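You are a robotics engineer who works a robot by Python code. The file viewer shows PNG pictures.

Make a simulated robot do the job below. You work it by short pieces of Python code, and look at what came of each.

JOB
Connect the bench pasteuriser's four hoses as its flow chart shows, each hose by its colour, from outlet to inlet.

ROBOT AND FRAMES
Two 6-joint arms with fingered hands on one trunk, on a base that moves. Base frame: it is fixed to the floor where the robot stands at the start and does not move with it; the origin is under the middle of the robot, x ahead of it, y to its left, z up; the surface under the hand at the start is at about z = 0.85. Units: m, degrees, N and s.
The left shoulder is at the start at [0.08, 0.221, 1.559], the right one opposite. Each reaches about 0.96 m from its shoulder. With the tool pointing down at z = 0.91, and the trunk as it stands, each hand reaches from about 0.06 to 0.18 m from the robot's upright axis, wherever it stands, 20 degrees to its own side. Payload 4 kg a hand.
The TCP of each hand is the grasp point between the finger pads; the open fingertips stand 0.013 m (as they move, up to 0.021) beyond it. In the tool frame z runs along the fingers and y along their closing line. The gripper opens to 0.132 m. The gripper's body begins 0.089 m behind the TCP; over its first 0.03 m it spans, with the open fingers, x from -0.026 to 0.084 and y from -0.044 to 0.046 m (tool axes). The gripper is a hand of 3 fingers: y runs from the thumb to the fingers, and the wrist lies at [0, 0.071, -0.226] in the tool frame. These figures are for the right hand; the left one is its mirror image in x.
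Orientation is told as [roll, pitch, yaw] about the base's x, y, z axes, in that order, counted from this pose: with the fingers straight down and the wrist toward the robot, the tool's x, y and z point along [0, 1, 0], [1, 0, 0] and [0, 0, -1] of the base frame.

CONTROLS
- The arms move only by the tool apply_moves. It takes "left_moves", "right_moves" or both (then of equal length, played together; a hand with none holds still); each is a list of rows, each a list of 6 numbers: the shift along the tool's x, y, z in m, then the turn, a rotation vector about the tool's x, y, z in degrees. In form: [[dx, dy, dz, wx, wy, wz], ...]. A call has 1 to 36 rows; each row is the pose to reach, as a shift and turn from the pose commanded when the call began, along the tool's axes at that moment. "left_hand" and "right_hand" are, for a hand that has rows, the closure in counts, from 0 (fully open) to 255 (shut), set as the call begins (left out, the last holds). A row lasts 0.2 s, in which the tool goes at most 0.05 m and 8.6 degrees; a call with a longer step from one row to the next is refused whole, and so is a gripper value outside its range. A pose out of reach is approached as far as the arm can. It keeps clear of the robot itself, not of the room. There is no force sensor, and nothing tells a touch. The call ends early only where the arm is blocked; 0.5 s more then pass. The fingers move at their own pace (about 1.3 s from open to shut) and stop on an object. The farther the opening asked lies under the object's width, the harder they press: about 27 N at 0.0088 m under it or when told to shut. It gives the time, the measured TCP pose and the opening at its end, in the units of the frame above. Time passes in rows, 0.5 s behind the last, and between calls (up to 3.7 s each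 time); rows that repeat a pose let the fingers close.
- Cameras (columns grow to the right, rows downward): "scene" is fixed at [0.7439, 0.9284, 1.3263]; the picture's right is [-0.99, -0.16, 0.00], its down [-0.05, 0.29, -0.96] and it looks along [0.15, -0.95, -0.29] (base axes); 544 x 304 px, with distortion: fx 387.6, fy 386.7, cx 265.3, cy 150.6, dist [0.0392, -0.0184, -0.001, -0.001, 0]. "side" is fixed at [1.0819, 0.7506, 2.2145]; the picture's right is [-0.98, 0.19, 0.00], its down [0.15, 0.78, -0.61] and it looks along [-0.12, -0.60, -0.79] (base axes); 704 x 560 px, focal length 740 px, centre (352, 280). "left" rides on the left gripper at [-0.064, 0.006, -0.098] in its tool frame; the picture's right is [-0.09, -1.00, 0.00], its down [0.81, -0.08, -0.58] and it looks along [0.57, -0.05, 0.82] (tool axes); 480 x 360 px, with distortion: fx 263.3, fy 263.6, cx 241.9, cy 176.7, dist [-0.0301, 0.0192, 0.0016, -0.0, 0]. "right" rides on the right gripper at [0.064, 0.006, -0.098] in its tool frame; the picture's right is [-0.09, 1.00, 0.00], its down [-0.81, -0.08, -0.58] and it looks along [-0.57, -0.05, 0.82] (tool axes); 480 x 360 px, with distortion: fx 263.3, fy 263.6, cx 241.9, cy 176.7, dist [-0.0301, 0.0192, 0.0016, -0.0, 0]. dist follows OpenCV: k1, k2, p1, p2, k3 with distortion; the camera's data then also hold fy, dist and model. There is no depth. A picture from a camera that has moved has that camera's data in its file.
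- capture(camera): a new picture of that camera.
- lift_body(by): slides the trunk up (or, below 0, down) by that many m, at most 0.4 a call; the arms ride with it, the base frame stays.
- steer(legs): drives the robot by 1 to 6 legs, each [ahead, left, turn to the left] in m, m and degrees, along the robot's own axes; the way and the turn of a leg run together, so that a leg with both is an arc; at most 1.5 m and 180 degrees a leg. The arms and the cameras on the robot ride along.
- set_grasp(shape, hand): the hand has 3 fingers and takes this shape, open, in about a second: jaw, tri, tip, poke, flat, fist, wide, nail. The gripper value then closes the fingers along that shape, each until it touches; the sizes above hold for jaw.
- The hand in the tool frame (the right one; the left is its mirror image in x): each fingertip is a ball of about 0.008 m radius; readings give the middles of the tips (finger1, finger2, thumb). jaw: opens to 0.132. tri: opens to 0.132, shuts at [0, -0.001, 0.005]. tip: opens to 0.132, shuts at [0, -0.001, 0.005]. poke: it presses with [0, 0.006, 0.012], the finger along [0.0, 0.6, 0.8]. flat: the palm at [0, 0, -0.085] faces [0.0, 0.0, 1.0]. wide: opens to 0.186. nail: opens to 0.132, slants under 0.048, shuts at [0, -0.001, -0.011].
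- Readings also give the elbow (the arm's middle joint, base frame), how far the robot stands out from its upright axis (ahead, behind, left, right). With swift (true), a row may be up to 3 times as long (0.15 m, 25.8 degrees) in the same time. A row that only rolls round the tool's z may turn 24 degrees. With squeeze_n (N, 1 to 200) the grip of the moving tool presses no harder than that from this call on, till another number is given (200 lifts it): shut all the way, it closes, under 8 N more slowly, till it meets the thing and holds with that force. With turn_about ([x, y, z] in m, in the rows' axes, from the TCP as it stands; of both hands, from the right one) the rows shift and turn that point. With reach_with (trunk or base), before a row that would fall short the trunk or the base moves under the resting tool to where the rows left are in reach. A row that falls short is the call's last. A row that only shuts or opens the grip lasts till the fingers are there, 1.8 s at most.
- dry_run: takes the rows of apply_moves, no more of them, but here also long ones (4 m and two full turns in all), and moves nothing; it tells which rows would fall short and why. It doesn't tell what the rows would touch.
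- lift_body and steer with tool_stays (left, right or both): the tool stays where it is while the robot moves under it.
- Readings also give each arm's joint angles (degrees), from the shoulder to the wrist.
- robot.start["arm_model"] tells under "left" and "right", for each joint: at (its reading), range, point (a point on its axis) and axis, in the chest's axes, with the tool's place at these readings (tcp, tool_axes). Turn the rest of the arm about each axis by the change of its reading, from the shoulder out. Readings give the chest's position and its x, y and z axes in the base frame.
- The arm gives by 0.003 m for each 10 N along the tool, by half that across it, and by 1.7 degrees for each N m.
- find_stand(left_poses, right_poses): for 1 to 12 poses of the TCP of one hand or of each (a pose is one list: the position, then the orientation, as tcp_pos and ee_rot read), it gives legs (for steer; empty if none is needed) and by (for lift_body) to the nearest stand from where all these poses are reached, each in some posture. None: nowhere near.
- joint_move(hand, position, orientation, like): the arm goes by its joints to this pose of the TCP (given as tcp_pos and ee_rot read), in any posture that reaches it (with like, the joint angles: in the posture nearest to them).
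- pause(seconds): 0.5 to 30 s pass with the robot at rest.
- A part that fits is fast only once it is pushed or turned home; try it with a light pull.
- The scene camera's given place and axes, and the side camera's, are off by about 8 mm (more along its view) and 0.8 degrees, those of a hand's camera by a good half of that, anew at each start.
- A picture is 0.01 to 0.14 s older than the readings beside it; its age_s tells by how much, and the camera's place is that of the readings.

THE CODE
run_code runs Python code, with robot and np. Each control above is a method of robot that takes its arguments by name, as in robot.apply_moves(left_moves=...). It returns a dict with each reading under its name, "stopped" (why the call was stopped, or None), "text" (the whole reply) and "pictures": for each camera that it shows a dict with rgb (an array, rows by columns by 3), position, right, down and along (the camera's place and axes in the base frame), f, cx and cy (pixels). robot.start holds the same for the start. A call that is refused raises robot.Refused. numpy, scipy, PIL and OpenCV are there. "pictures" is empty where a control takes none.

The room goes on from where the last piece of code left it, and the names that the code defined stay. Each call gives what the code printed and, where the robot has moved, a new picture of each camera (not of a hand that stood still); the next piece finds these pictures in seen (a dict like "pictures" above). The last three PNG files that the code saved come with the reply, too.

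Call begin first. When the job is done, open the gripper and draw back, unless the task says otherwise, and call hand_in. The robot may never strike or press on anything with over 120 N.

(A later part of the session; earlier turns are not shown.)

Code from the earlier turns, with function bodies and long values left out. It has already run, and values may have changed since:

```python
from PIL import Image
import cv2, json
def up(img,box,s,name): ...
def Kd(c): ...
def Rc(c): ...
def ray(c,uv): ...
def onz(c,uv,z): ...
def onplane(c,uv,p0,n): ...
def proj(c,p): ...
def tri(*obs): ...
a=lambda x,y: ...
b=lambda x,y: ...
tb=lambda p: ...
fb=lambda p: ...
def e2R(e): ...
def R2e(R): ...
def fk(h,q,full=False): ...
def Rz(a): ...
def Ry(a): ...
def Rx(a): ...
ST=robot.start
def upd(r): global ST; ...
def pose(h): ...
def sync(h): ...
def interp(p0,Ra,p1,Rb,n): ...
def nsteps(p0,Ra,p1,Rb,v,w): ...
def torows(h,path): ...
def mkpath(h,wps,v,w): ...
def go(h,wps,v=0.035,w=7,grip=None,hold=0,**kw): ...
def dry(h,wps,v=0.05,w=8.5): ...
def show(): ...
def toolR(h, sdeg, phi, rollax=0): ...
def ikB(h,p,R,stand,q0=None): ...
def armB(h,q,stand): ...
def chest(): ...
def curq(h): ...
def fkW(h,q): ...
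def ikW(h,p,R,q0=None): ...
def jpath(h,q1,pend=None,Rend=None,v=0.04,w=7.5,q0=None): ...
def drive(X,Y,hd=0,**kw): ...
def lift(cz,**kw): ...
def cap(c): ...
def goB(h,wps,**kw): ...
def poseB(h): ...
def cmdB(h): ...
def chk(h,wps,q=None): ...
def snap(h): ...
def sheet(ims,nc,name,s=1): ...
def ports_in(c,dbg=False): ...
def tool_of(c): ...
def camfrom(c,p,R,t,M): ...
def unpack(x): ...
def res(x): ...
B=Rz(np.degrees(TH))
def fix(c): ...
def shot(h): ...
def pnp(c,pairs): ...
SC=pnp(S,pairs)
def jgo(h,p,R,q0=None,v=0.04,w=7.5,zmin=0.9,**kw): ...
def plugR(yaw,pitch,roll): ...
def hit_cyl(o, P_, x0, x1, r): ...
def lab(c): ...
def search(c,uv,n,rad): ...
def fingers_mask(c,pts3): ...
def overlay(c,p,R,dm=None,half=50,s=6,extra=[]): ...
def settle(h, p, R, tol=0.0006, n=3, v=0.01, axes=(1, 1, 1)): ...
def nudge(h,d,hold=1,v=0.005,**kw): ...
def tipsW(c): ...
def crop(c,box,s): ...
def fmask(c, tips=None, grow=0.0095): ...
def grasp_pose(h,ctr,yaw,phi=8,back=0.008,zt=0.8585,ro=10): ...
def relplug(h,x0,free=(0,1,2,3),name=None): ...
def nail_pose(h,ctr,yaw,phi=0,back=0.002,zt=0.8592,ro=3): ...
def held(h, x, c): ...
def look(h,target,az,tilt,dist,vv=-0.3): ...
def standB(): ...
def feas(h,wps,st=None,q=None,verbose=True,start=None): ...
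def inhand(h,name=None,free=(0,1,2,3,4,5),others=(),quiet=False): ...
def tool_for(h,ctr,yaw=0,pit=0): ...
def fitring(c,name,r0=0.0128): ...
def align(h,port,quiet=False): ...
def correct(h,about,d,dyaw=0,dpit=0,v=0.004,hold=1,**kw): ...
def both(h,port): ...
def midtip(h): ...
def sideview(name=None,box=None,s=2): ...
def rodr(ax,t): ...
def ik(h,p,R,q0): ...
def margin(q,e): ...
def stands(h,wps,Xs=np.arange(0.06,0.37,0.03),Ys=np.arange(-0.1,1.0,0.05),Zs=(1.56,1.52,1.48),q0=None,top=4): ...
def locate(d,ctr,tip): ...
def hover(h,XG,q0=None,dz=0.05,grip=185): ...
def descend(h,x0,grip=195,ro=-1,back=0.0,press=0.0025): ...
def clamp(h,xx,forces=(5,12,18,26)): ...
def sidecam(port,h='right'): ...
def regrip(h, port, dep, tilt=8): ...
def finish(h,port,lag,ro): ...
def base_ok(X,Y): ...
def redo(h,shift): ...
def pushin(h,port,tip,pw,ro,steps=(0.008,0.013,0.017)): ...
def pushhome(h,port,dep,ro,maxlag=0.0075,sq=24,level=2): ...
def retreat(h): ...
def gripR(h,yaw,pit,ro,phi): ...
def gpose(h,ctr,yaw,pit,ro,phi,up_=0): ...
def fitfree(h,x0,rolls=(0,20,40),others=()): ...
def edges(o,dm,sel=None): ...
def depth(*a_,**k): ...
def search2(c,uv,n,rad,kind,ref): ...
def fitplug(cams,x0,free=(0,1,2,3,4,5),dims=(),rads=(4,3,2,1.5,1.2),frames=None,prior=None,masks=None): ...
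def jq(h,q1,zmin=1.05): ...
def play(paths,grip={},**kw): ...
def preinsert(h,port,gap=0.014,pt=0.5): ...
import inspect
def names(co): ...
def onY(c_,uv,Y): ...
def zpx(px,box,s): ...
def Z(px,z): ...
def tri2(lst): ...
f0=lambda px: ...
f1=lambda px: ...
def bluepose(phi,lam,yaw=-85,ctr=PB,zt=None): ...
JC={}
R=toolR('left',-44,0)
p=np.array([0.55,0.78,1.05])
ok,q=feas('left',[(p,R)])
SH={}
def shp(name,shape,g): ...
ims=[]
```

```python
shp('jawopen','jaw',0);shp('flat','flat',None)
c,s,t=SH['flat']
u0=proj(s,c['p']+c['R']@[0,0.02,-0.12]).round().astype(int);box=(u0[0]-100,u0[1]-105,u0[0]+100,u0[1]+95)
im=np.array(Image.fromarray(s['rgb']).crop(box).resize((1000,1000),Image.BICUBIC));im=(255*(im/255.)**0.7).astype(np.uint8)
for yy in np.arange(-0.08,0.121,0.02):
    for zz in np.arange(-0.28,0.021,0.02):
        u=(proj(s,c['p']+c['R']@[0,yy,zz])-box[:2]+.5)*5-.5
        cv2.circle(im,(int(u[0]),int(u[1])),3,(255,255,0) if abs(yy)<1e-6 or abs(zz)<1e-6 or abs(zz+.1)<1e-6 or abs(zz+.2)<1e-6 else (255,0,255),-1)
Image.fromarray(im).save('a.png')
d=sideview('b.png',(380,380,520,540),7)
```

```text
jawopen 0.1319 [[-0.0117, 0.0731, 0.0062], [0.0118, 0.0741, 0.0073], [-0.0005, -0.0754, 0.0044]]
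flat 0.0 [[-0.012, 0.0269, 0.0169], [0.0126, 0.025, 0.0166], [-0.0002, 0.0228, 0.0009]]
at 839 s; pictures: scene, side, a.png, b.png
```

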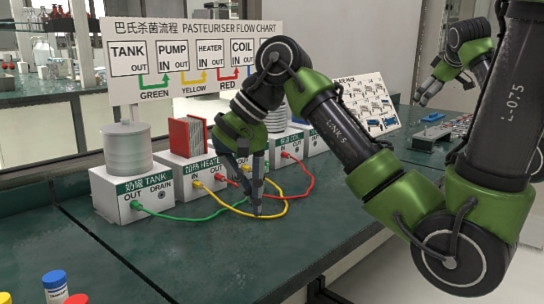

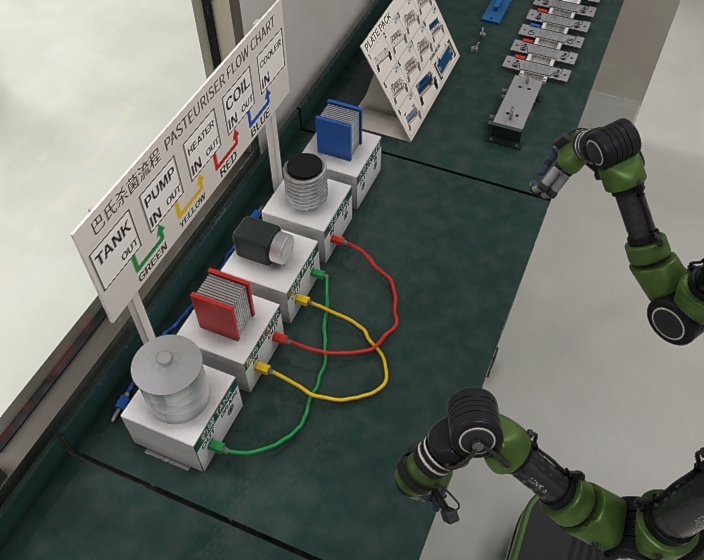

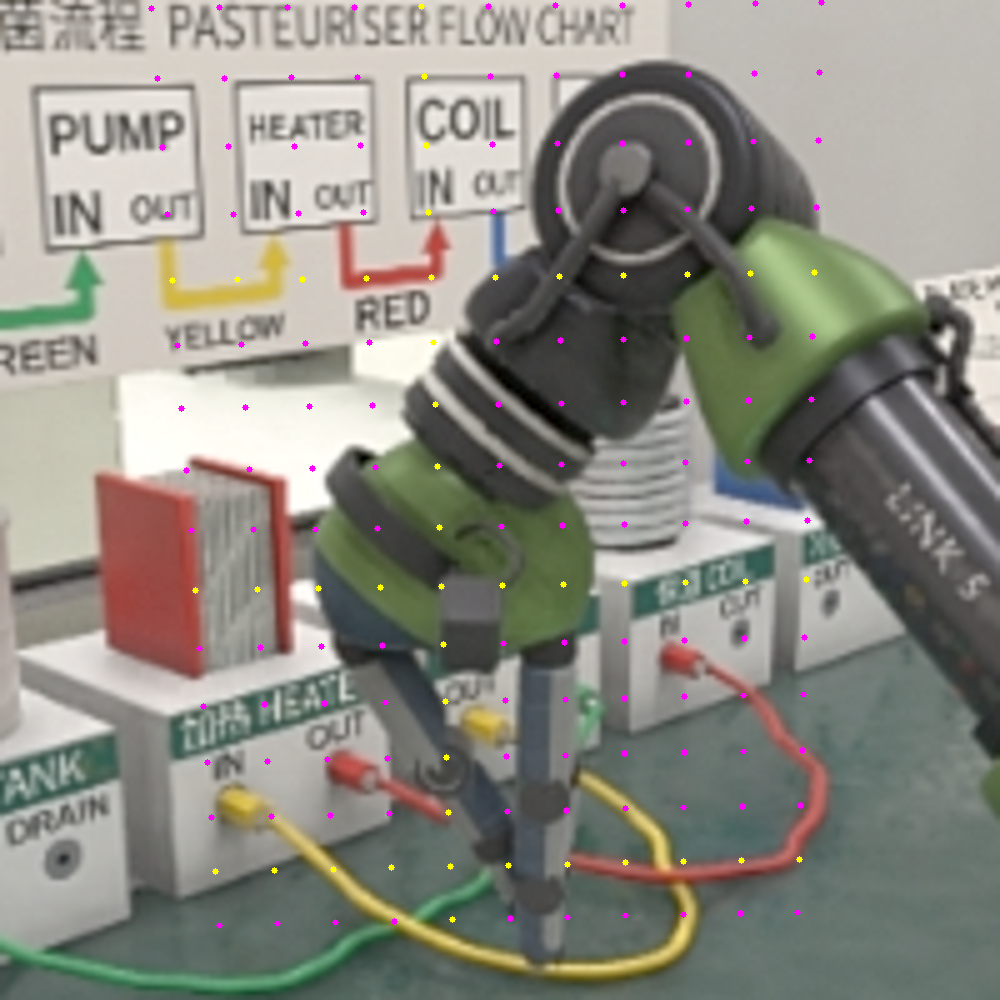

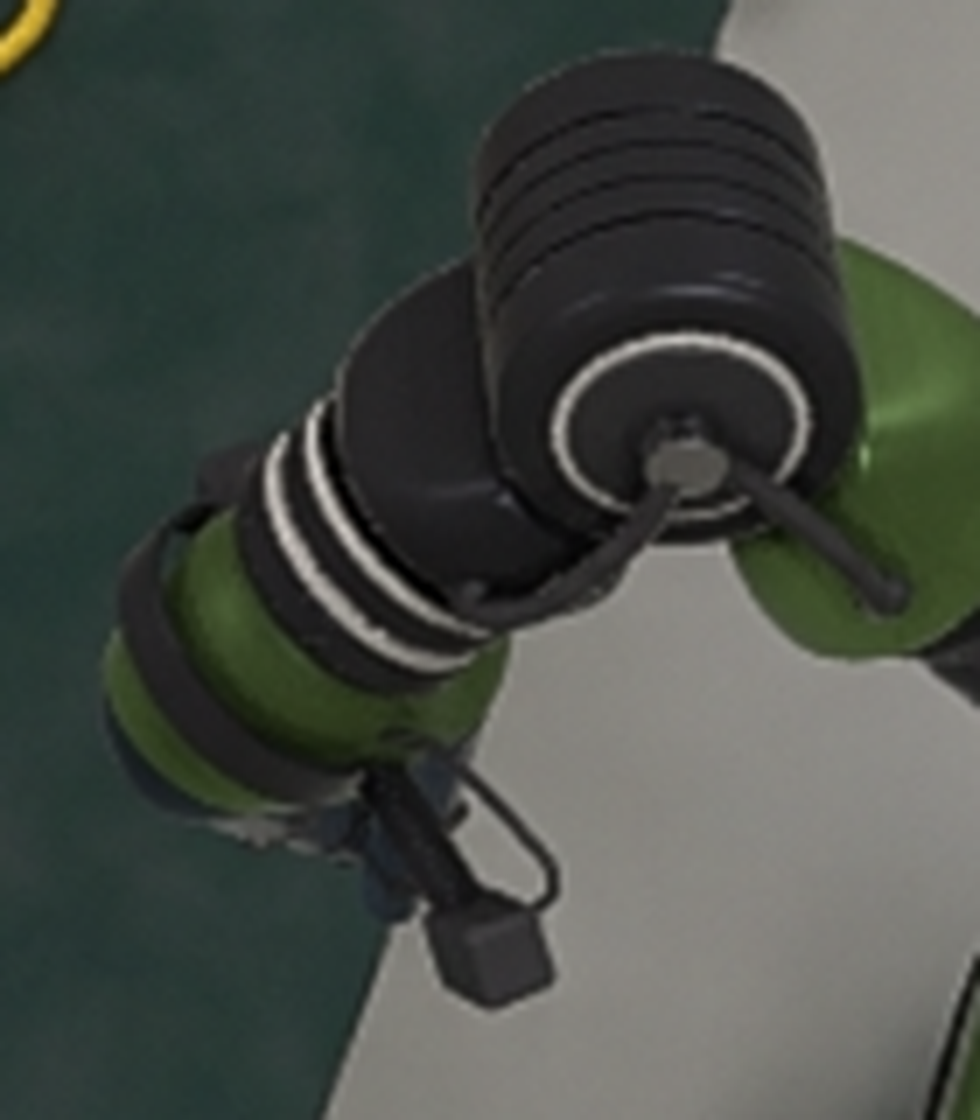

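```python
def capsule(a_,b_,r,n=6): return [(np.array(a_)+(np.array(b_)-np.array(a_))*k/(n-1),r) for k in range(n)]
def handmodel(shape):
    m={}
    if shape=='flat':
        m['fing']=capsule((-.012,.034,-.089),(-.012,.026,.0167),.0085,10)+capsule((.012,.034,-.089),(.012,.026,.0167),.0085,10)
        m['thumb']=capsule((0,-.03,-.089),(0,-.003,-.04),.011)+capsule((0,-.003,-.04),(0,.022,.002),.009)
    else:
        m['fing']=sum([capsule((s*.012,.034,-.089),(s*.012,.062,-.038),.011)+capsule((s*.012,.062,-.038),(s*.012,.026,-.011),.008) for s in(-1,1)],[])
        m['thumb']=capsule((0,-.03,-.089),(0,-.064,-.04),.012)+capsule((0,-.064,-.04),(0,-.027,-.011),.008)
    m['palm']=capsule((0,-.018,-.108),(0,.022,-.108),.029,3)+capsule((0,.005,-.135),(0,.05,-.19),.034,4)
    m['wrist']=[(np.array([0,.069,-.226]),.055)]
    m['cam']=[(np.array([-.072,.006,-.106]),.016),(np.array([-.066,.01,-.135]),.008)]+capsule((-.03,.005,-.115),(-.07,.006,-.108),.008,3)
    return m
def boxd(p,lo,hi):
    q=np.maximum(np.array(lo)-p,p-np.array(hi));return np.linalg.norm(np.maximum(q,0))+min(q.max(),0)
def envd(p):
    e={'tank':boxd(p,(.97,-.11,.8),(1.129,.807,.96)),'rim':boxd(p,(1.231,-2,.8),(2,3,.925)),'sill':boxd(p,(1.24,-2,.8),(2,3,.965)),'mull':boxd(p,(1.235,.97,.8),(2,1.05,3)),'glass':1.28-p[0],
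       'sign':boxd(p,(1.158,0,1.118),(1.172,.71,1.36)),'bench':boxd(p,(.527,-2,.8),(2,3,.85)),'card':boxd(p,(.91,1.19,.8),(1.11,1.5,1.13)),'tubes':boxd(p,(.58,1.06,.8),(.85,1.4,.98)),'heater':boxd(p,(1.0,-.1,.9),(1.1,.58,1.06))}
    q=np.array([np.hypot(p[0]-1.048,p[1]-.729)-.063,p[2]-1.105]);e['cyl']=np.linalg.norm(np.maximum(q,0))+min(q.max(),0)
    return e
def clear(p,R,shape,arm=None,top=6,h='left'):
    out={};sg=np.array([1 if h=='left' else -1,1,1])
    parts={k:[(p+R@(a_*sg),r) for a_,r in v] for k,v in handmodel(shape).items()}
    if arm is not None: parts['fore']=capsule(arm[3],arm[5],.04,14);parts['elbow']=[(arm[3],.065)];parts['upper']=capsule(arm[1],arm[3],.05,6)
    for k,v in parts.items():
        for a_,r in v:
            for n,dd in envd(a_).items():
                if n=='bench' and k in('fing','thumb'): continue
                out[k+'-'+n]=min(out.get(k+'-'+n,9),dd-r)
    return [(k,round(float(v)*1000)) for k,v in sorted(out.items(),key=lambda t:t[1])[:top]]
FT=np.array([0,.026,.0167])
def forkpose(F,phi,lam,yaw=0):
    ph=np.radians(phi);z=np.array([0,-np.sin(ph),-np.cos(ph)]);xa=np.array([1.,0,0])
    R=Rz(yaw)@Ry(-lam)@np.array([xa,np.cross(z,xa),z]).T
    return np.array(F)-R@FT,R
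for phi,lam,yaw in [(40,5,0),(45,5,0),(50,5,0),(45,8,0),(50,8,0),(55,8,0),(50,0,8),(50,4,5)]:
    p,R=forkpose((1.198,0.742,0.872),phi,lam,yaw)
    for st in [(0.47,0.49,0,1.33)]:
        q,e=ikB('left',p,R,st,np.array([15,50,0,40,0,-80,-90.]))
        print(phi,lam,yaw,st,q.round(0),round(e,1),clear(p,R,'flat',armB('left',q,st)))
```

```text
40 5 0 (0.47, 0.49, 0, 1.33) [  14.   48.    0.   44.    1.  -88. -104.] 0.0 [('fore-cyl', -3), ('palm-rim', 12), ('fing-rim', 13), ('cam-tank', 13), ('palm-sill', 18), ('fing-sill', 22)]
45 5 0 (0.47, 0.49, 0, 1.33) [  15.   50.    0.   38.    6.  -85. -106.] 0.0 [('palm-rim', 9), ('fore-cyl', 10), ('fing-rim', 13), ('palm-sill', 16), ('cam-tank', 20), ('fing-sill', 22)]
50 5 0 (0.47, 0.49, 0, 1.33) [  17.   53.    0.   30.   11.  -82. -108.] 0.0 [('palm-rim', 8), ('fing-rim', 13), ('palm-sill', 15), ('fing-sill', 22), ('fore-cyl', 22), ('thumb-rim', 23)]
45 8 0 (0.47, 0.49, 0, 1.33) [  15.   47.    0.   44.    7.  -85. -106.] 0.0 [('fore-cyl', 12), ('palm-rim', 12), ('fing-rim', 13), ('cam-tank', 20), ('palm-sill', 21), ('fing-sill', 22)]
50 8 0 (0.47, 0.49, 0, 1.33) [  17.   49.    0.   37.   12.  -82. -109.] 0.0 [('palm-rim', 10), ('fing-rim', 13), ('palm-sill', 19), ('fing-sill', 22), ('thumb-rim', 24), ('fore-cyl', 24)]
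55 8 0 (0.47, 0.49, 0, 1.33) [  18.   54.    0.   26.   17.  -78. -112.] 0.0 [('palm-rim', 9), ('fing-rim', 13), ('palm-sill', 18), ('fing-sill', 22), ('thumb-rim', 23), ('wrist-mull', 27)]
50 0 8 (0.47, 0.49, 0, 1.33) [ 17.  51.   0.  35.  10. -87. -99.] 0.0 [('fing-rim', 13), ('cam-tank', 15), ('palm-rim', 20), ('fing-sill', 22), ('fore-cyl', 22), ('thumb-rim', 26)]
50 4 5 (0.47, 0.49, 0, 1.33) [  17.   49.    0.   38.   11.  -86. -103.] 0.0 [('fing-rim', 13), ('palm-rim', 18), ('cam-tank', 19), ('fing-sill', 22), ('fore-cyl', 23), ('palm-sill', 25)]
at 839 s; pictures: none, as the robot has not moved
```

```python
FK=(50,4,6)
Fs=[(0.98,0.90,1.02),(1.10,0.89,0.97),(1.17,0.87,0.93),(1.19,0.81,0.90),(1.198,0.742,0.89),(1.198,0.742,0.872),(1.19,0.82,0.872),(1.165,0.88,0.872),(1.13,0.92,0.872)]
W=[forkpose(F,*FK) for F in Fs]
for st in [(0.47,0.485,0,1.36),(0.49,0.485,0,1.38),(0.49,0.485,0,1.35)]:
    q=np.array([15,50,0,40,0,-80,-90.]);print(st)
    for F,(p,R) in zip(Fs,W):
        q,e=ikB('left',p,R,st,q);A_=armB('left',q,st);print('  ',F,q.round(0),round(e,1),A_[3].round(2),clear(p,R,'flat',A_,4))
```

```text
(0.47, 0.485, 0, 1.36)
   (0.98, 0.9, 1.02) [  41.   31.    0.   92.   13. -115. -118.] 52.2 [0.72 0.85 1.06] [('wrist-card', 100), ('fing-tank', 101), ('cam-tubes', 108), ('fing-cyl', 110)]
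   (1.1, 0.89, 0.97) [  33.   42.    0.   62.   11. -106. -115.] 0.0 [0.79 0.86 1.11] [('fing-tank', 74), ('thumb-tank', 89), ('wrist-card', 92), ('fing-cyl', 93)]
   (1.17, 0.87, 0.93) [  28.   56.    0.   29.   11.  -86. -114.] 0.0 [0.84 0.86 1.19] [('wrist-mull', 40), ('fing-rim', 41), ('fing-sill', 50), ('palm-mull', 50)]
   (1.19, 0.81, 0.9) [  23.   56.    0.   25.   11.  -80. -109.] 0.0 [0.86 0.84 1.18] [('wrist-mull', 20), ('fing-rim', 21), ('fing-sill', 30), ('palm-rim', 32)]
   (1.198, 0.742, 0.89) [  17.   49.    0.   36.   11.  -83. -103.] 0.0 [0.85 0.8  1.15] [('fing-rim', 13), ('cam-tank', 17), ('palm-rim', 21), ('fing-sill', 22)]
   (1.198, 0.742, 0.872) [  17.   51.    0.   29.   11.  -79. -103.] 0.0 [0.85 0.8  1.16] [('fing-rim', 13), ('cam-tank', 17), ('palm-rim', 20), ('fing-sill', 22)]
   (1.19, 0.82, 0.872) [  24.   68.    0.   12.   12.  -61. -113.] 32.6 [0.88 0.85 1.26] [('fore-mull', 10), ('wrist-mull', 20), ('fing-rim', 21), ('palm-rim', 28)]
   (1.165, 0.88, 0.872) [  29.   64.    0.   12.   11.  -70. -117.] 168.6 [0.86 0.88 1.23] [('palm-bench', 39), ('wrist-mull', 45), ('fing-rim', 46), ('palm-rim', 53)]
   (1.13, 0.92, 0.872) [  34.   64.    0.   12.   11.  -69. -122.] 77.8 [0.84 0.9  1.23] [('palm-bench', 39), ('wrist-card', 59), ('cam-bench', 64), ('fore-card', 67)]
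(0.49, 0.485, 0, 1.38)
   (0.98, 0.9, 1.02) [  43.   27.    0.   94.   12. -115. -120.] 46.4 [0.72 0.84 1.06] [('wrist-card', 100), ('fing-tank', 101), ('cam-tubes', 108), ('fing-cyl', 110)]
   (1.1, 0.89, 0.97) [  34.   39.    0.   66.   11. -105. -116.] 0.0 [0.79 0.85 1.11] [('fing-tank', 74), ('thumb-tank', 89), ('wrist-card', 92), ('fing-cyl', 93)]
   (1.17, 0.87, 0.93) [  29.   50.    0.   37.   11.  -88. -114.] 0.0 [0.84 0.86 1.17] [('wrist-mull', 40), ('fing-rim', 41), ('fing-sill', 50), ('palm-mull', 50)]
   (1.19, 0.81, 0.9) [  24.   49.    0.   34.   11.  -83. -109.] 0.0 [0.85 0.83 1.17] [('wrist-mull', 20), ('fing-rim', 21), ('fing-sill', 30), ('palm-rim', 32)]
   (1.198, 0.742, 0.89) [  18.   44.    0.   42.   11.  -85. -103.] 0.0 [0.85 0.79 1.14] [('fing-rim', 13), ('cam-tank', 17), ('fore-cyl', 21), ('palm-rim', 21)]
   (1.198, 0.742, 0.872) [  18.   46.    0.   36.   11.  -80. -104.] 0.0 [0.85 0.8  1.15] [('fing-rim', 13), ('cam-tank', 17), ('palm-rim', 20), ('fore-cyl', 21)]
   (1.19, 0.82, 0.872) [  24.   60.    0.   12.   11.  -68. -113.] 38.7 [0.88 0.85 1.23] [('wrist-mull', 20), ('fing-rim', 21), ('fore-mull', 26), ('palm-rim', 28)]
   (1.165, 0.88, 0.872) [  30.   63.    0.   12.   12.  -66. -119.] 85.1 [0.87 0.88 1.24] [('palm-bench', 39), ('fore-mull', 44), ('wrist-mull', 45), ('fing-rim', 46)]
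   (1.13, 0.92, 0.872) [  35.   57.    0.   14.   11.  -73. -123.] 0.0 [0.84 0.9  1.21] [('palm-bench', 39), ('wrist-card', 59), ('cam-bench', 64), ('fore-card', 75)]
(0.49, 0.485, 0, 1.35)
   (0.98, 0.9, 1.02) [  43.   30.    0.   97.   13. -115. -119.] 69.9 [0.73 0.85 1.04] [('wrist-card', 100), ('fing-tank', 101), ('cam-tubes', 108), ('fing-cyl', 110)]
   (1.1, 0.89, 0.97) [  34.   40.    0.   69.   11. -110. -115.] 0.0 [0.79 0.86 1.09] [('fing-tank', 74), ('thumb-tank', 89), ('wrist-card', 92), ('fing-cyl', 93)]
   (1.17, 0.87, 0.93) [  29.   49.    0.   44.   11.  -94. -113.] 0.0 [0.84 0.86 1.14] [('wrist-mull', 40), ('fing-rim', 41), ('fing-sill', 50), ('palm-mull', 50)]
   (1.19, 0.81, 0.9) [  24.   48.    0.   42.   11.  -89. -108.] 0.0 [0.85 0.83 1.13] [('wrist-mull', 20), ('fing-rim', 21), ('fing-sill', 30), ('palm-rim', 32)]
   (1.198, 0.742, 0.89) [  18.   43.    0.   49.   11.  -90. -102.] 0.0 [0.84 0.79 1.1 ] [('fing-rim', 13), ('cam-tank', 17), ('fore-cyl', 20), ('palm-rim', 21)]
   (1.198, 0.742, 0.872) [  18.   44.    0.   45.   11.  -87. -102.] 0.0 [0.84 0.79 1.11] [('fing-rim', 13), ('cam-tank', 17), ('palm-rim', 20), ('fore-cyl', 20)]
   (1.19, 0.82, 0.872) [  25.   51.    0.   32.   11.  -82. -110.] 0.0 [0.86 0.84 1.14] [('wrist-mull', 20), ('fing-rim', 21), ('palm-rim', 28), ('fing-sill', 30)]
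   (1.165, 0.88, 0.872) [  30.   53.    0.   26.   11.  -81. -116.] 0.0 [0.85 0.87 1.16] [('palm-bench', 39), ('wrist-mull', 45), ('fing-rim', 46), ('palm-rim', 53)]
   (1.13, 0.92, 0.872) [  35.   50.    0.   34.   11.  -85. -120.] 0.0 [0.82 0.88 1.14] [('palm-bench', 39), ('wrist-card', 59), ('cam-bench', 64), ('fore-card', 75)]
at 839 s; pictures: none, as the robot has not moved
```

```python
st=standB();print(st,poseB('right')[0],curq('right'))
wr_=[(np.array([st[0]+0.33,st[1]-0.47,1.16]),toolR('right',-10,35))]
okr,q=feas('right',wr_)
off=np.array([st[0]-0.49,st[1]-0.485,st[3]-1.35])
p,R=forkpose(np.array((1.02,0.90,1.03))+off,30,25,0)
okl,q=feas('left',[(p,R)])
print(clear(*forkpose((1.02,0.90,1.03),30,25,0),'flat',armB('left',q,(0.49,0.485,0,1.35))))
qr,_=ikB('right',*wr_[0],st,curq('right'));print(armB('right',qr,(0.49,0.485,0,1.35)).round(2))
```

```text
(np.float64(0.10167471484977492), np.float64(0.48593569776279755), np.float64(0.04516820549254419), 1.4572) [0.5561 0.0634 1.1186] [  29.9    0.2    0.   138.8  -18.2  -92.9 -122.6]
right [0.1  0.49 0.05 1.46] [0.4317 0.0159 1.16  ] [  49.   -9.    0.  147.  -13.  -96. -124.] 57.2 False
left [0.1  0.49 0.05 1.46] [0.6311 0.9318 1.1385] [  38.   23.    0.  113.    7. -110. -122.] 0.0 True
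[('fing-cyl', 100), ('fing-tank', 105), ('elbow-bench', 106), ('thumb-cyl', 113), ('upper-bench', 121), ('thumb-tank', 122)]
[[0.57 0.26 1.45]
 [0.57 0.26 1.35]
 [0.56 0.28 1.24]
 [0.56 0.28 0.97]
 [0.62 0.2  1.03]
 [0.72 0.08 1.21]
 [0.74 0.04 1.15]]
at 839 s; pictures: none, as the robot has not moved
```

```python
for rel,z,yw,tl in [((0.38,-0.44),1.10,0,20),((0.40,-0.42),1.10,5,22),((0.36,-0.50),1.11,-5,25)]:
    wr_=[(np.array([st[0]+rel[0],st[1]+rel[1],z]),toolR('right',yw,tl))]
    okr,qr=feas('right',wr_)
    pf=wr_[0][0]-off;print(pf.round(2),clear(pf,wr_[0][1],'nail',armB('right',qr,(0.49,0.485,0,1.35)),4,'right'))
    if okr: break
```

```text
right [0.1  0.49 0.05 1.46] [0.4817 0.0459 1.1   ] [  34.   -4.    0.  142.  -23.  -99. -128.] 0.0 True
[0.87 0.04 0.99] [('elbow-bench', 59), ('upper-bench', 74), ('fore-bench', 84), ('fing-tank', 96)]
at 839 s; pictures: none, as the robot has not moved
```

```python
goB('right',wr_,v=0.04,w=8)
goB('left',[(p,R)],v=0.03,w=8)
drive(0.30,0.48);print(standB())
drive(0.49,0.485);print(standB())
d=sideview('a.png',(60,290,400,560),3)
```

```text
(np.float64(0.3020978617591587), np.float64(0.4849050751647628), np.float64(0.1451682054925456), 1.4566)
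(np.float64(0.4871095107280953), np.float64(0.48686204879640754), np.float64(0.34516820549254135), 1.4565)
at 848 s; pictures: scene, right, left, side, a.png
```

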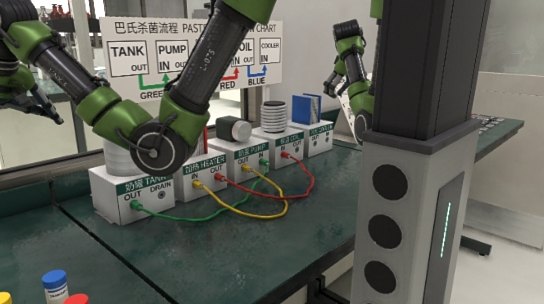

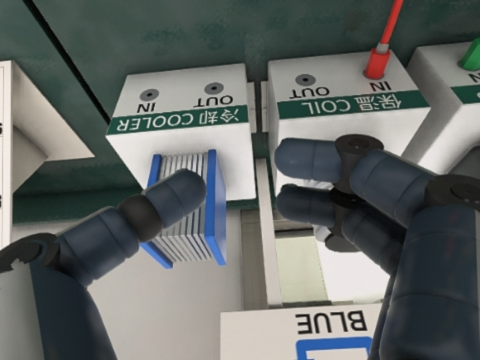

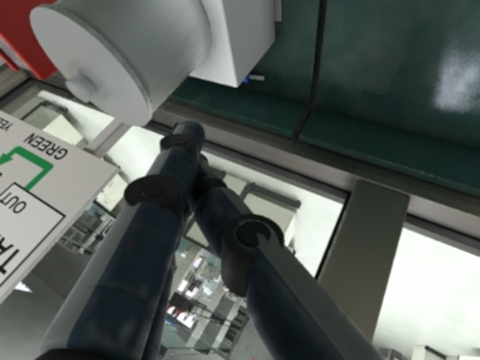

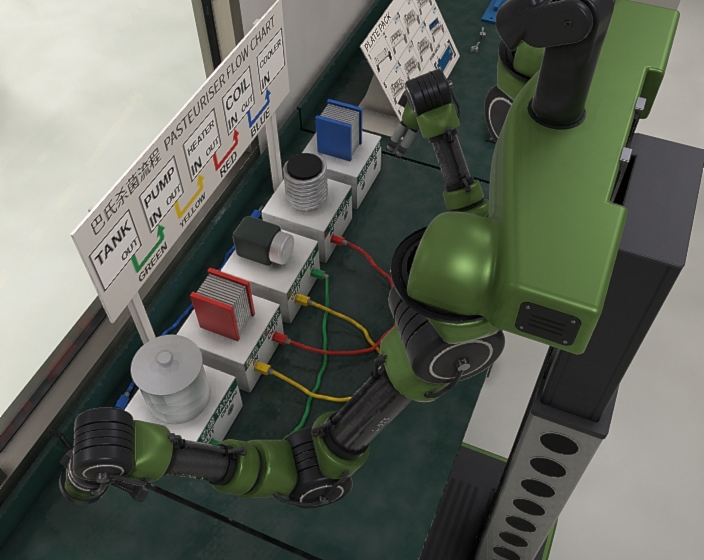

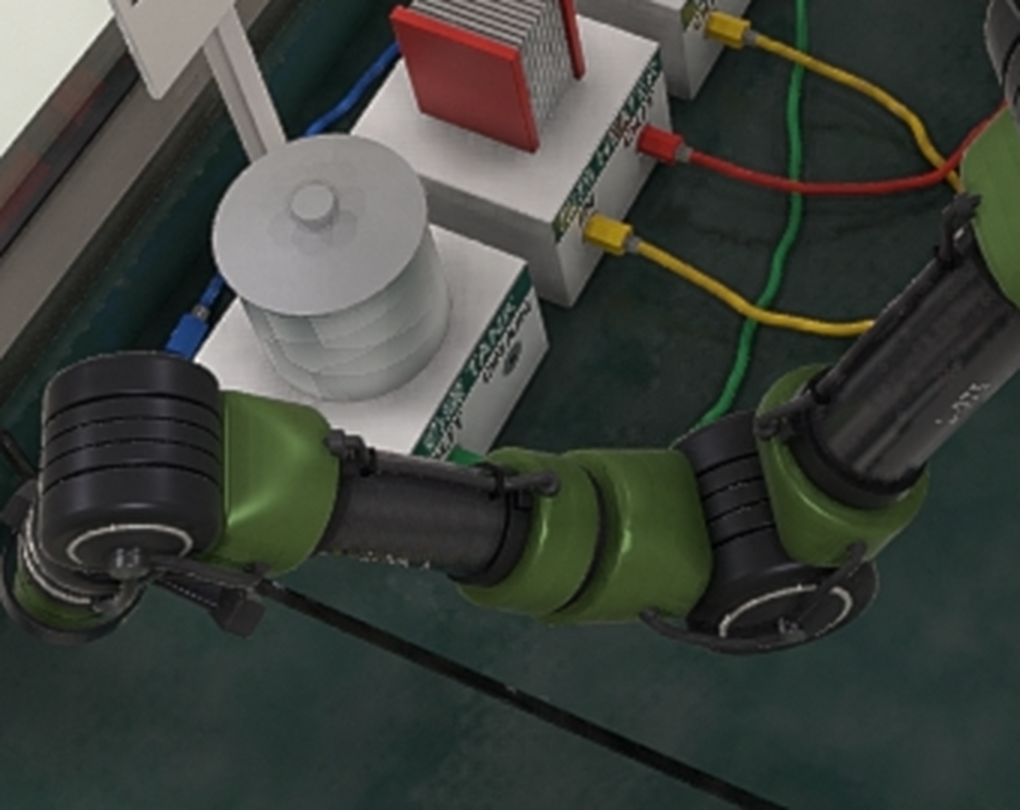

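```python
lift(1.35);print(standB())
def checkpath(h,wps,shape,st=None):
    st=st or standB();q=curq(h);p0,Ra=cmdB(h);worst={}
    for p,R in wps:
        for pp,RR in interp(p0,Ra,p,R,nsteps(p0,Ra,p,R,0.015,5)):
            q,e=ikB(h,pp,RR,st,q)
            for k,v in clear(pp,RR,shape,armB(h,q,st),5,h): worst[k]=min(worst.get(k,999),v)
        p0,Ra=p,R
    return sorted(worst.items(),key=lambda t:t[1])[:5]
W=[forkpose((1.11,0.87,0.96),42,10,6),forkpose((1.17,0.83,0.915),46,6,6)]
ok,q=feas('left',W);cp=checkpath('left',W,'flat');print(cp);assert ok and cp[0][1]>20
goB('left',W,v=0.015,w=4,hold=1)
c=shot('left');up(c['rgb'],(0,0,480,360),2.5,'a.png')
```

```text
(np.float64(0.48705280515334826), np.float64(0.4869444167379419), np.float64(0.34516820549254135), 1.3516)
left [0.49 0.49 0.35 1.35] [1.1077 0.9004 0.9551] [  30.   34.    0.   79.    6. -105. -112.] 0.0 True
left [0.49 0.49 0.35 1.35] [1.1676 0.86   0.9079] [  24.   43.    0.   56.    8.  -95. -108.] 0.0 True
[('fing-tank', 26), ('fing-rim', 41), ('thumb-tank', 43), ('wrist-mull', 46), ('fing-sill', 50)]
at 854 s; pictures: scene, right, left, side, a.png
```

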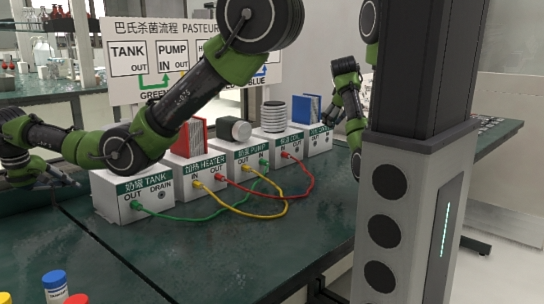

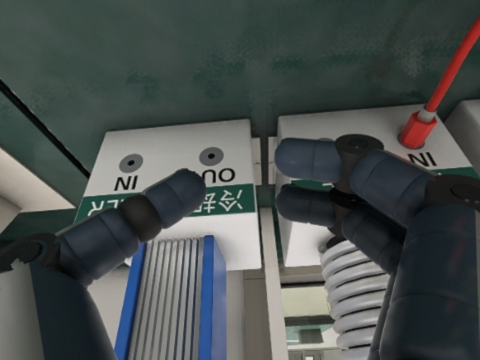

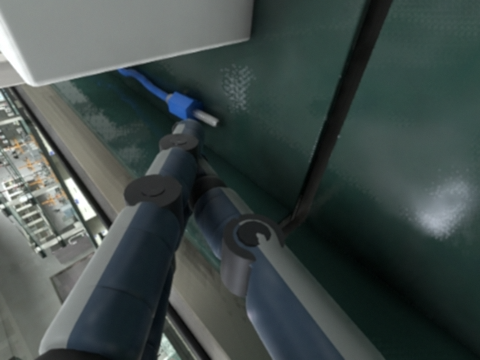

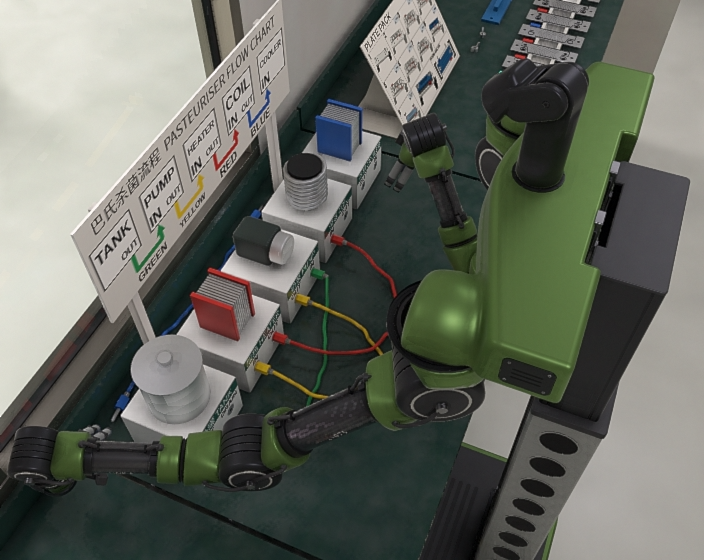

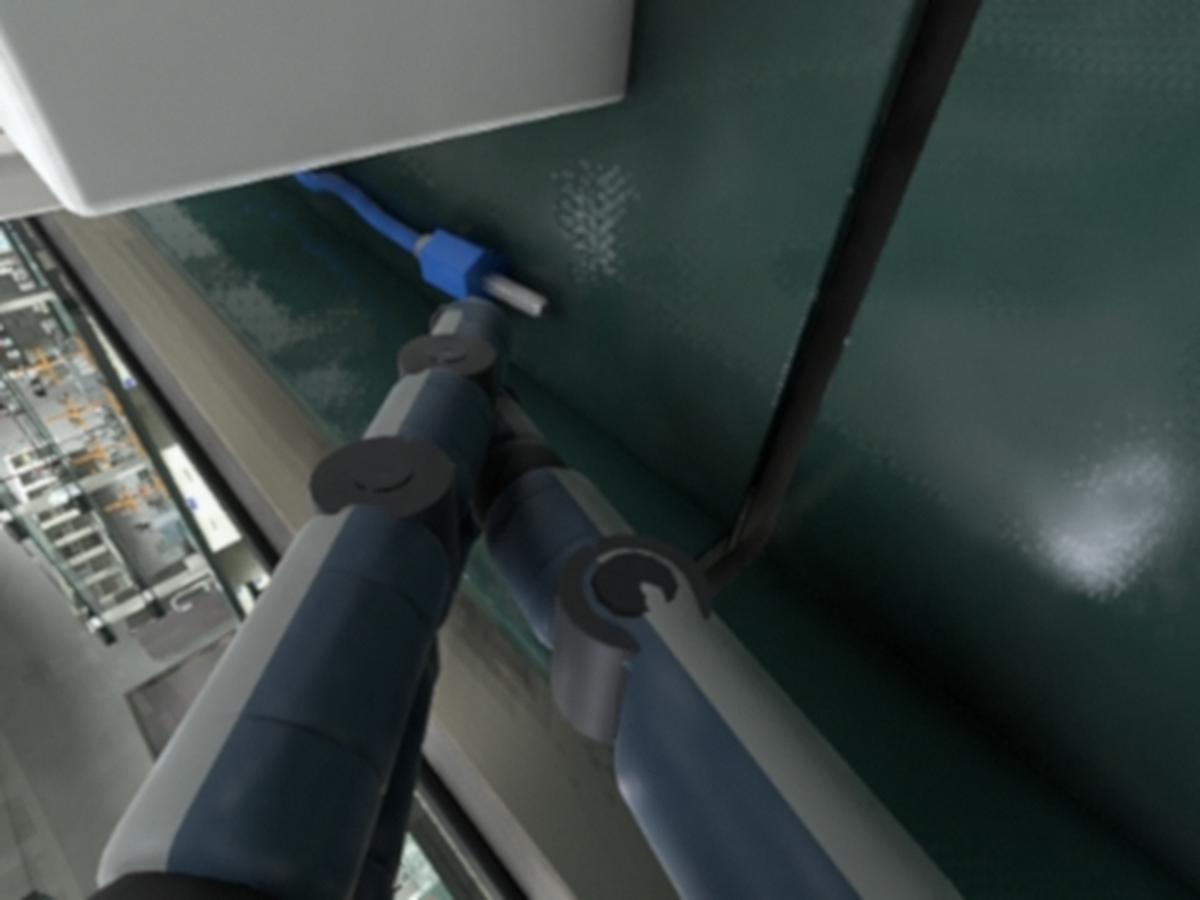

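```python
b0=(0,0,480,360)
x0=locate(c,zpx((458,263),b0,2.5),zpx((545,306),b0,2.5));print(x0)
print('tank foot',tb(onz(c,zpx((626,97),b0,2.5),.85)),'tank top',tb(onz(c,zpx((82,216),b0,2.5),.96)),'rim',tb(onz(c,zpx((745,548),b0,2.5),.85)),tb(onz(c,zpx((1150,850),b0,2.5),.85)))
xb,dm,e_=fitplug([c],x0,free=(0,1,3));print(xb,e_)
sheet([overlay(c,fb(xb[:3]),B@plugR(*xb[3:]),half=40,s=10)],1,'a.png',1)
print(ST['left_fingertips'])
```

```text
[ 1.1981  0.7429  0.859  97.8276  0.      0.    ]
tank foot [1.1283 0.8068 0.85  ] tank top [1.1398 0.779  0.96  ] rim [1.2367 0.8737 0.85  ] [1.2325 0.9843 0.85  ]
[ 1.1985  0.7436  0.859  96.6291  0.      0.    ] 0.30720987024699975
[[-0.0117, 0.0258, 0.0172], [0.0126, 0.025, 0.0166], [-0.0003, 0.0233, 0.001]]
at 854 s; pictures: a.png
```

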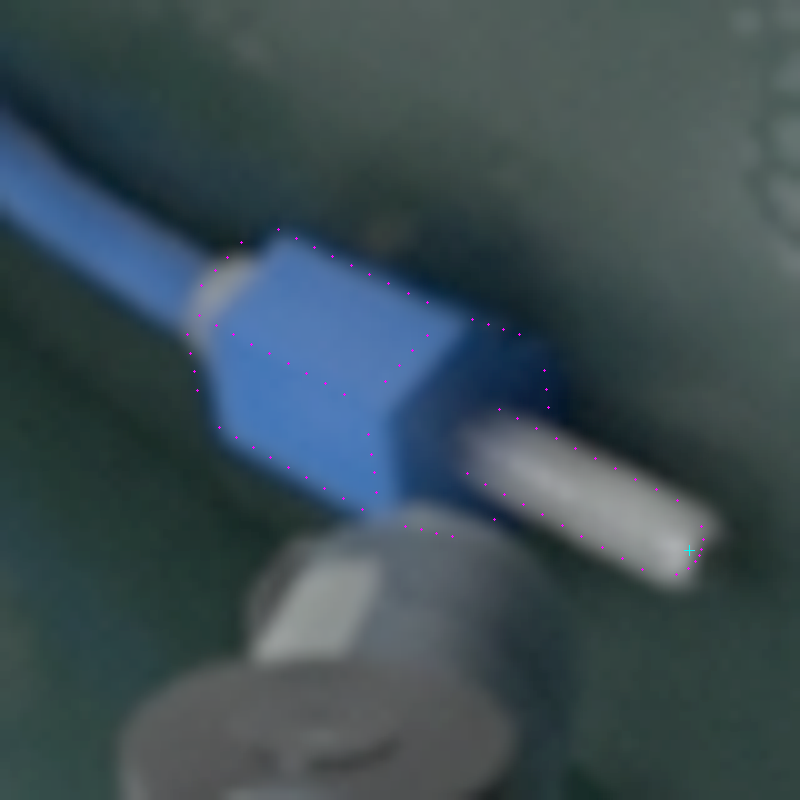

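```python
print(proj(c,fb([1.129,0.807,0.96])),zpx((82,216),b0,2.5))
FK=(50,3,6.5)
W=[forkpose((1.19,0.80,0.897),*FK),forkpose((1.199,0.739,0.886),*FK)]
ok,q=feas('left',W);cp=checkpath('left',W,'flat');print(cp);assert ok and cp[0][1]>10
goB('left',W[:1],v=0.01,w=3,hold=0)
goB('left',W[1:],v=0.006,w=3,hold=1)
def forkview(xg,free=(0,1,3)):
    c=shot('left');xb,dm,e_=fitplug([c],xg,free=free);T_=np.array(ST['left_fingertips'])@c['R'].T+c['p']
    p,R=fb(xb[:3]),B@plugR(*xb[3:5],0)
    print('plug',xb,round(e_,2),'tips',((T_-p)@R*1000).round(1).tolist(),'lag',((cmdB('left')[0]-tb(c['p']))*1000).round(1),np.round(np.array(ST['left_fingertips'])*1000,1).tolist())
    c['ov']=overlay(c,p,B@plugR(*xb[3:]),half=70,s=5,extra=T_);return xb,c
xb2,c=forkview(xb);sheet([c['ov']],1,'a.png',1)
```

```text
[41.6649 86.2536] (32.3, 85.9)
left [0.49 0.49 0.35 1.35] [1.1871 0.8294 0.8878] [  22.   48.    0.   41.   10.  -89. -106.] 0.0 True
left [0.49 0.49 0.35 1.35] [1.1961 0.7684 0.8768] [  17.   45.    0.   45.   10.  -89. -101.] 0.0 True
[('fing-rim', 12), ('cam-tank', 14), ('wrist-mull', 19), ('fore-cyl', 19), ('palm-rim', 20)]
plug [ 1.1992  0.7462  0.859  97.268   0.      0.    ] 0.38 tips [[-6.7, 11.5, 24.2], [-6.1, -12.8, 25.3], [7.1, 0.4, 33.3]] lag [-1.3 -0.6  1.7] [[-11.7, 25.8, 17.2], [12.6, 25.0, 16.6], [-0.3, 23.3, 1.0]]
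at 858 s; pictures: scene, left, side, a.png
```

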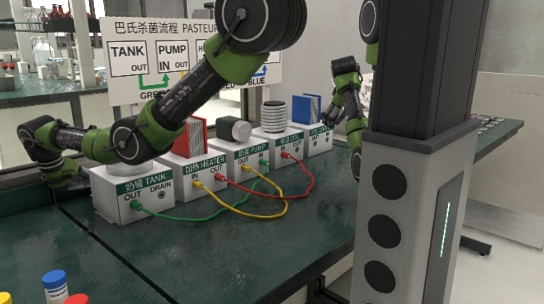

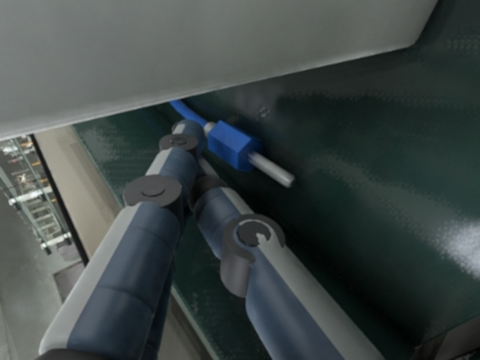

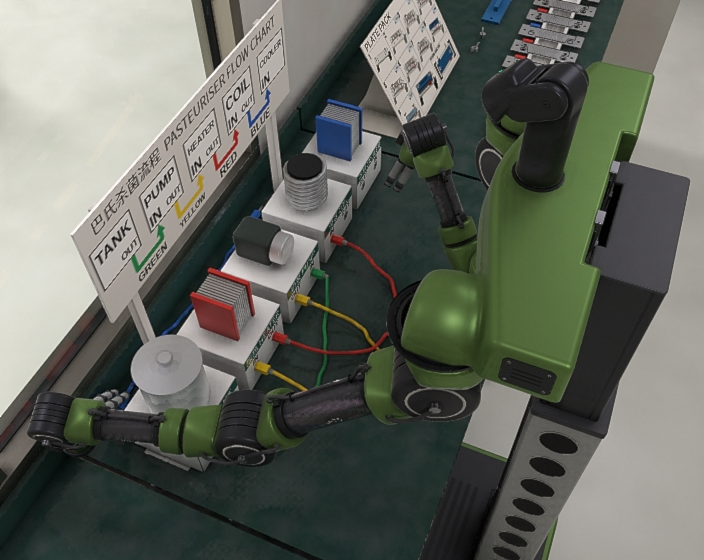

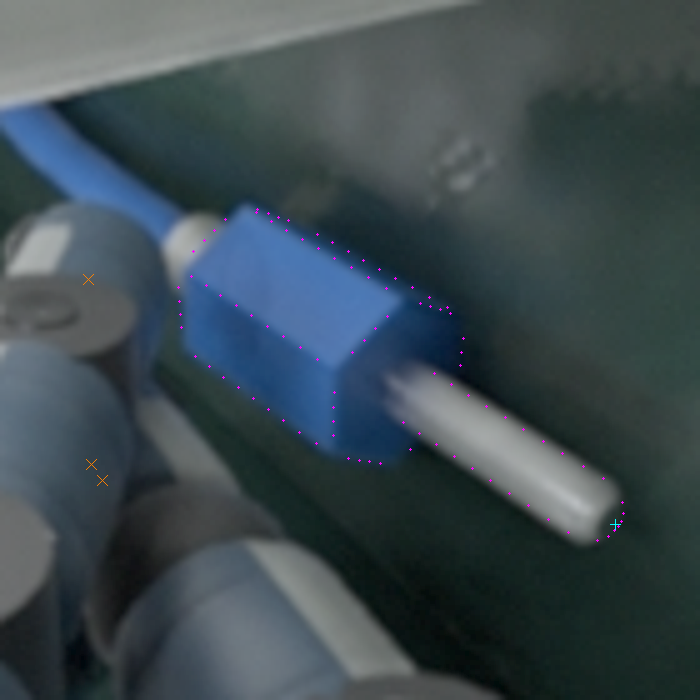

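```python
ov=[]
for dz in (-0.009,-0.003,-0.002):
    nudge('left',[-0.0003,0,dz],v=0.003,hold=1)
    xb2,c=forkview(xb2);ov.append(c['ov'])
sheet(ov,3,'a.png',0.75)
```

```text
plug [ 1.1978  0.7465  0.859  97.3757  0.      0.    ] 0.33 tips [[-6.6, 11.3, 15.9], [-6.0, -13.0, 17.0], [7.2, 0.2, 25.0]] lag [-0.3 -1.   1. ] [[-11.7, 25.8, 17.2], [12.6, 25.0, 16.6], [-0.3, 23.3, 1.0]]
plug [ 1.1958  0.7456  0.859  91.98    0.      0.    ] 0.31 tips [[-7.3, 7.4, 13.3], [-4.4, -16.7, 14.5], [7.5, -2.4, 22.5]] lag [-1.9 -0.6  0.5] [[-11.7, 25.8, 17.2], [12.6, 25.0, 16.6], [-0.3, 23.3, 1.0]]
plug [ 1.1985  0.7468  0.859  97.2293  0.      0.    ] 0.33 tips [[-6.9, 11.1, 10.8], [-6.2, -13.2, 11.9], [7.0, 0.1, 19.9]] lag [-1.8 -1.2  1.1] [[-11.7, 25.8, 17.2], [12.6, 25.0, 16.6], [-0.3, 23.3, 1.0]]
at 862 s; pictures: scene, left, side, a.png
```

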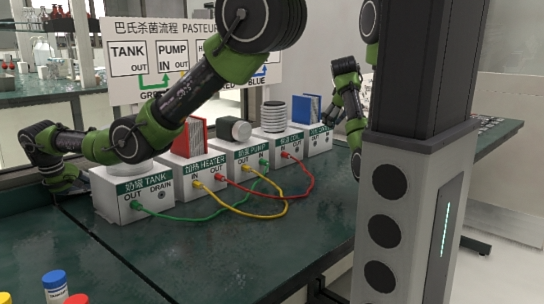

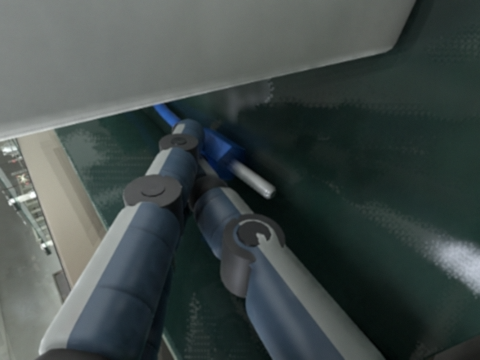

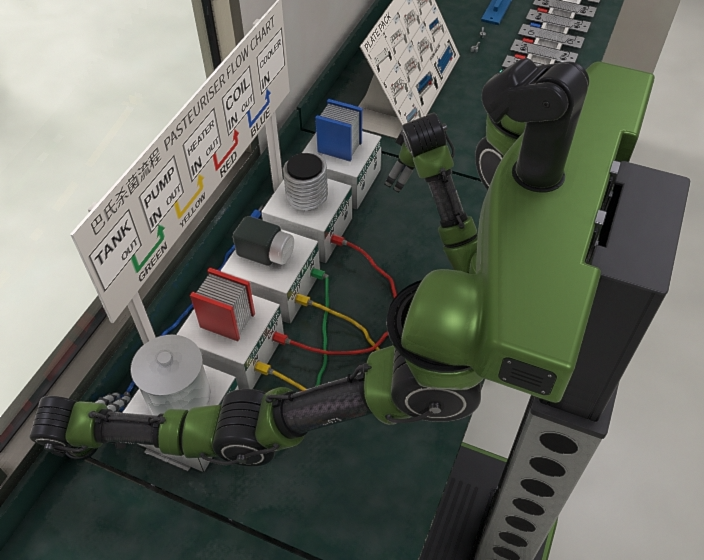

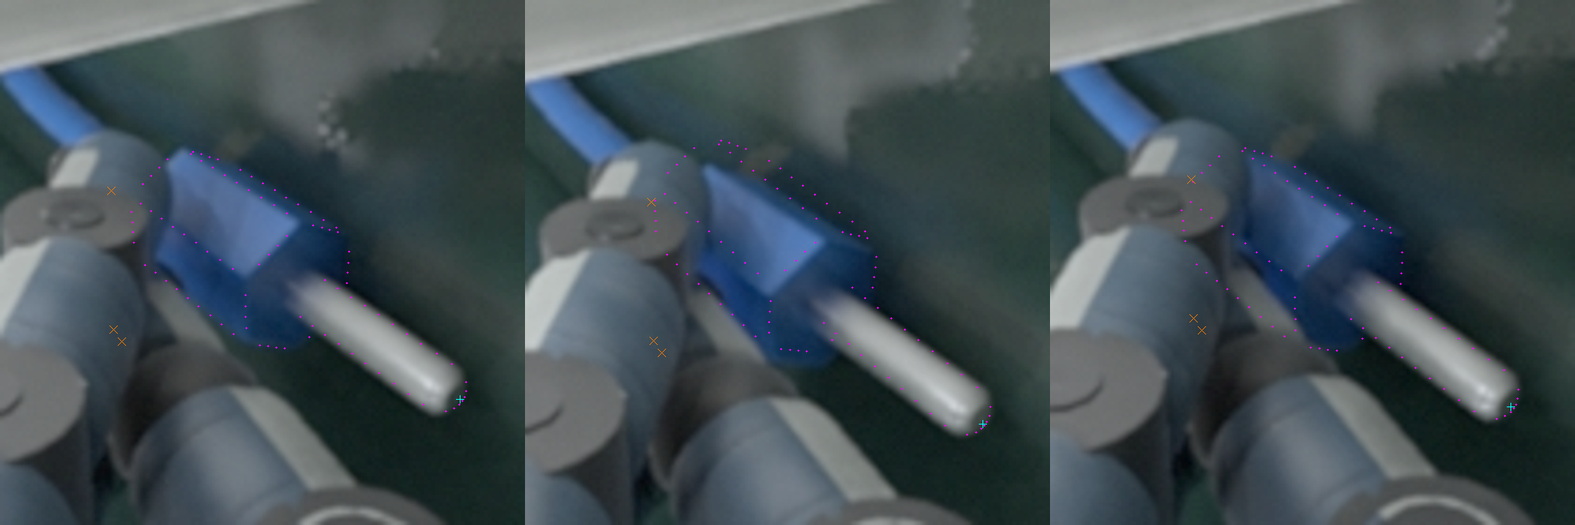

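```python
ov=[];t0=np.array(ST['left_fingertips'])
for dz in (-0.0015,-0.0015,-0.0015):
    nudge('left',[0,0,dz],v=0.002,hold=1)
    xb2,c=forkview(xb2);ov.append(c['ov'])
    if np.abs(np.array(ST['left_fingertips'])-t0)[:2].max()>0.0016 or (cmdB('left')[0]-tb(c['p']))[2]<-0.0005: break
sheet(ov,3,'a.png',0.75)
```

```text
plug [ 1.1991  0.7458  0.859  96.9881  0.      0.    ] 0.27 tips [[-6.0, 12.0, 10.7], [-5.2, -12.3, 11.9], [7.9, 1.0, 19.8]] lag [-1.4 -1.  -0.3] [[-11.7, 25.8, 17.2], [12.6, 25.0, 16.6], [-0.3, 23.3, 1.0]]
plug [ 1.1979  0.7453  0.859  96.9718  0.      0.    ] 0.29 tips [[-6.0, 12.1, 9.8], [-5.2, -12.1, 11.0], [7.9, 1.2, 18.9]] lag [ 0.  -0.4 -0.9] [[-11.7, 25.8, 17.2], [12.6, 25.0, 16.6], [-0.3, 23.3, 1.0]]
at 864 s; pictures: scene, side, a.png
```

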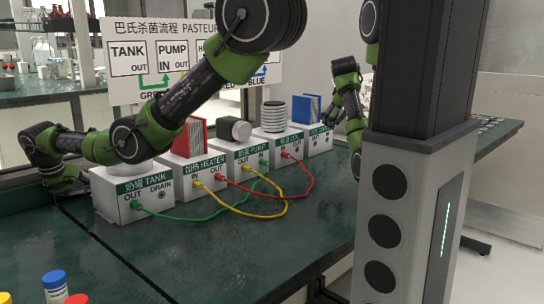

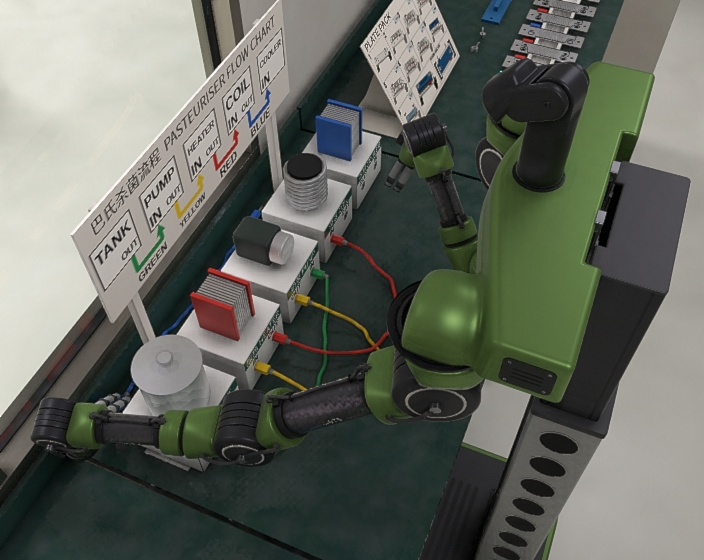

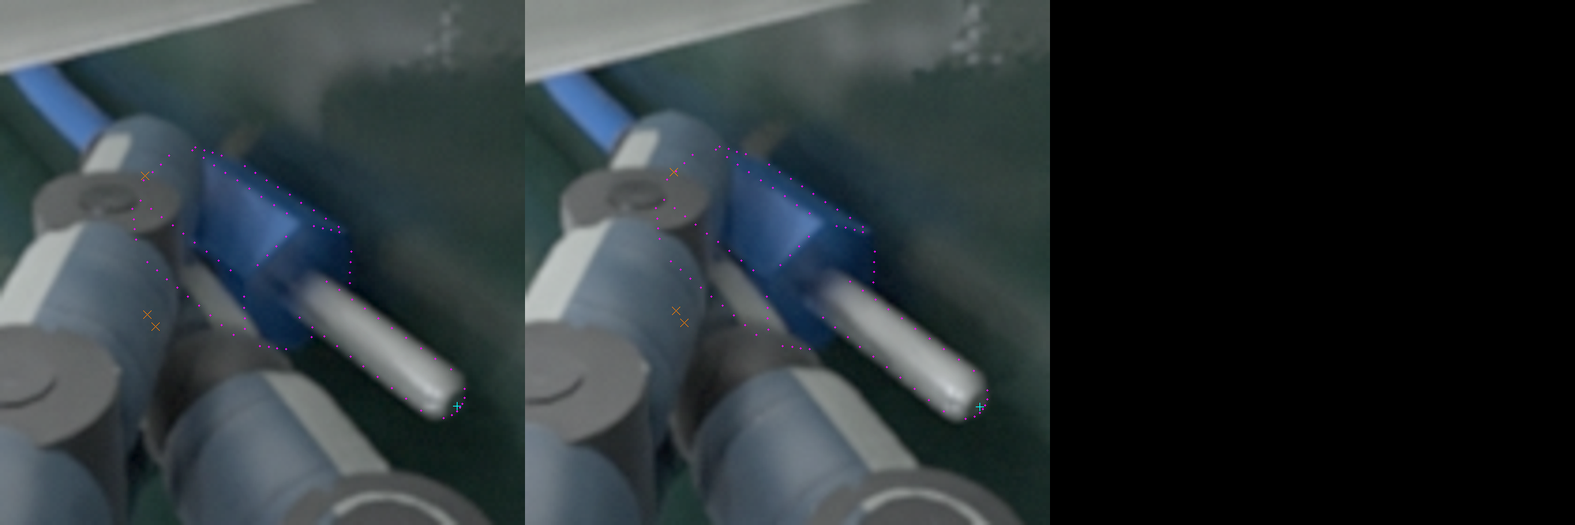

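```python
c0=c
def follow(xb,c0):
    c=shot('left');dp=tb(c['p'])-tb(c0['p']);xg=xb.copy();xg[:2]+=dp[:2]
    return forkview(xg)
nudge('left',[-0.0025,0.02,-0.0005],v=0.004,hold=1)
xb2,c=follow(xb2,c0);sheet([c['ov']],1,'a.png',1)
```

```text
plug [ 1.1952  0.7643  0.859  97.0167  0.      0.    ] 0.32 tips [[-6.3, 12.2, 9.4], [-4.9, -12.4, 11.7], [8.4, -0.0, 17.7]] lag [-1.   0.1 -0.2] [[-12.8, 26.9, 17.3], [11.8, 26.6, 15.4], [-0.3, 23.3, 1.0]]
at 867 s; pictures: scene, left, side, a.png
```

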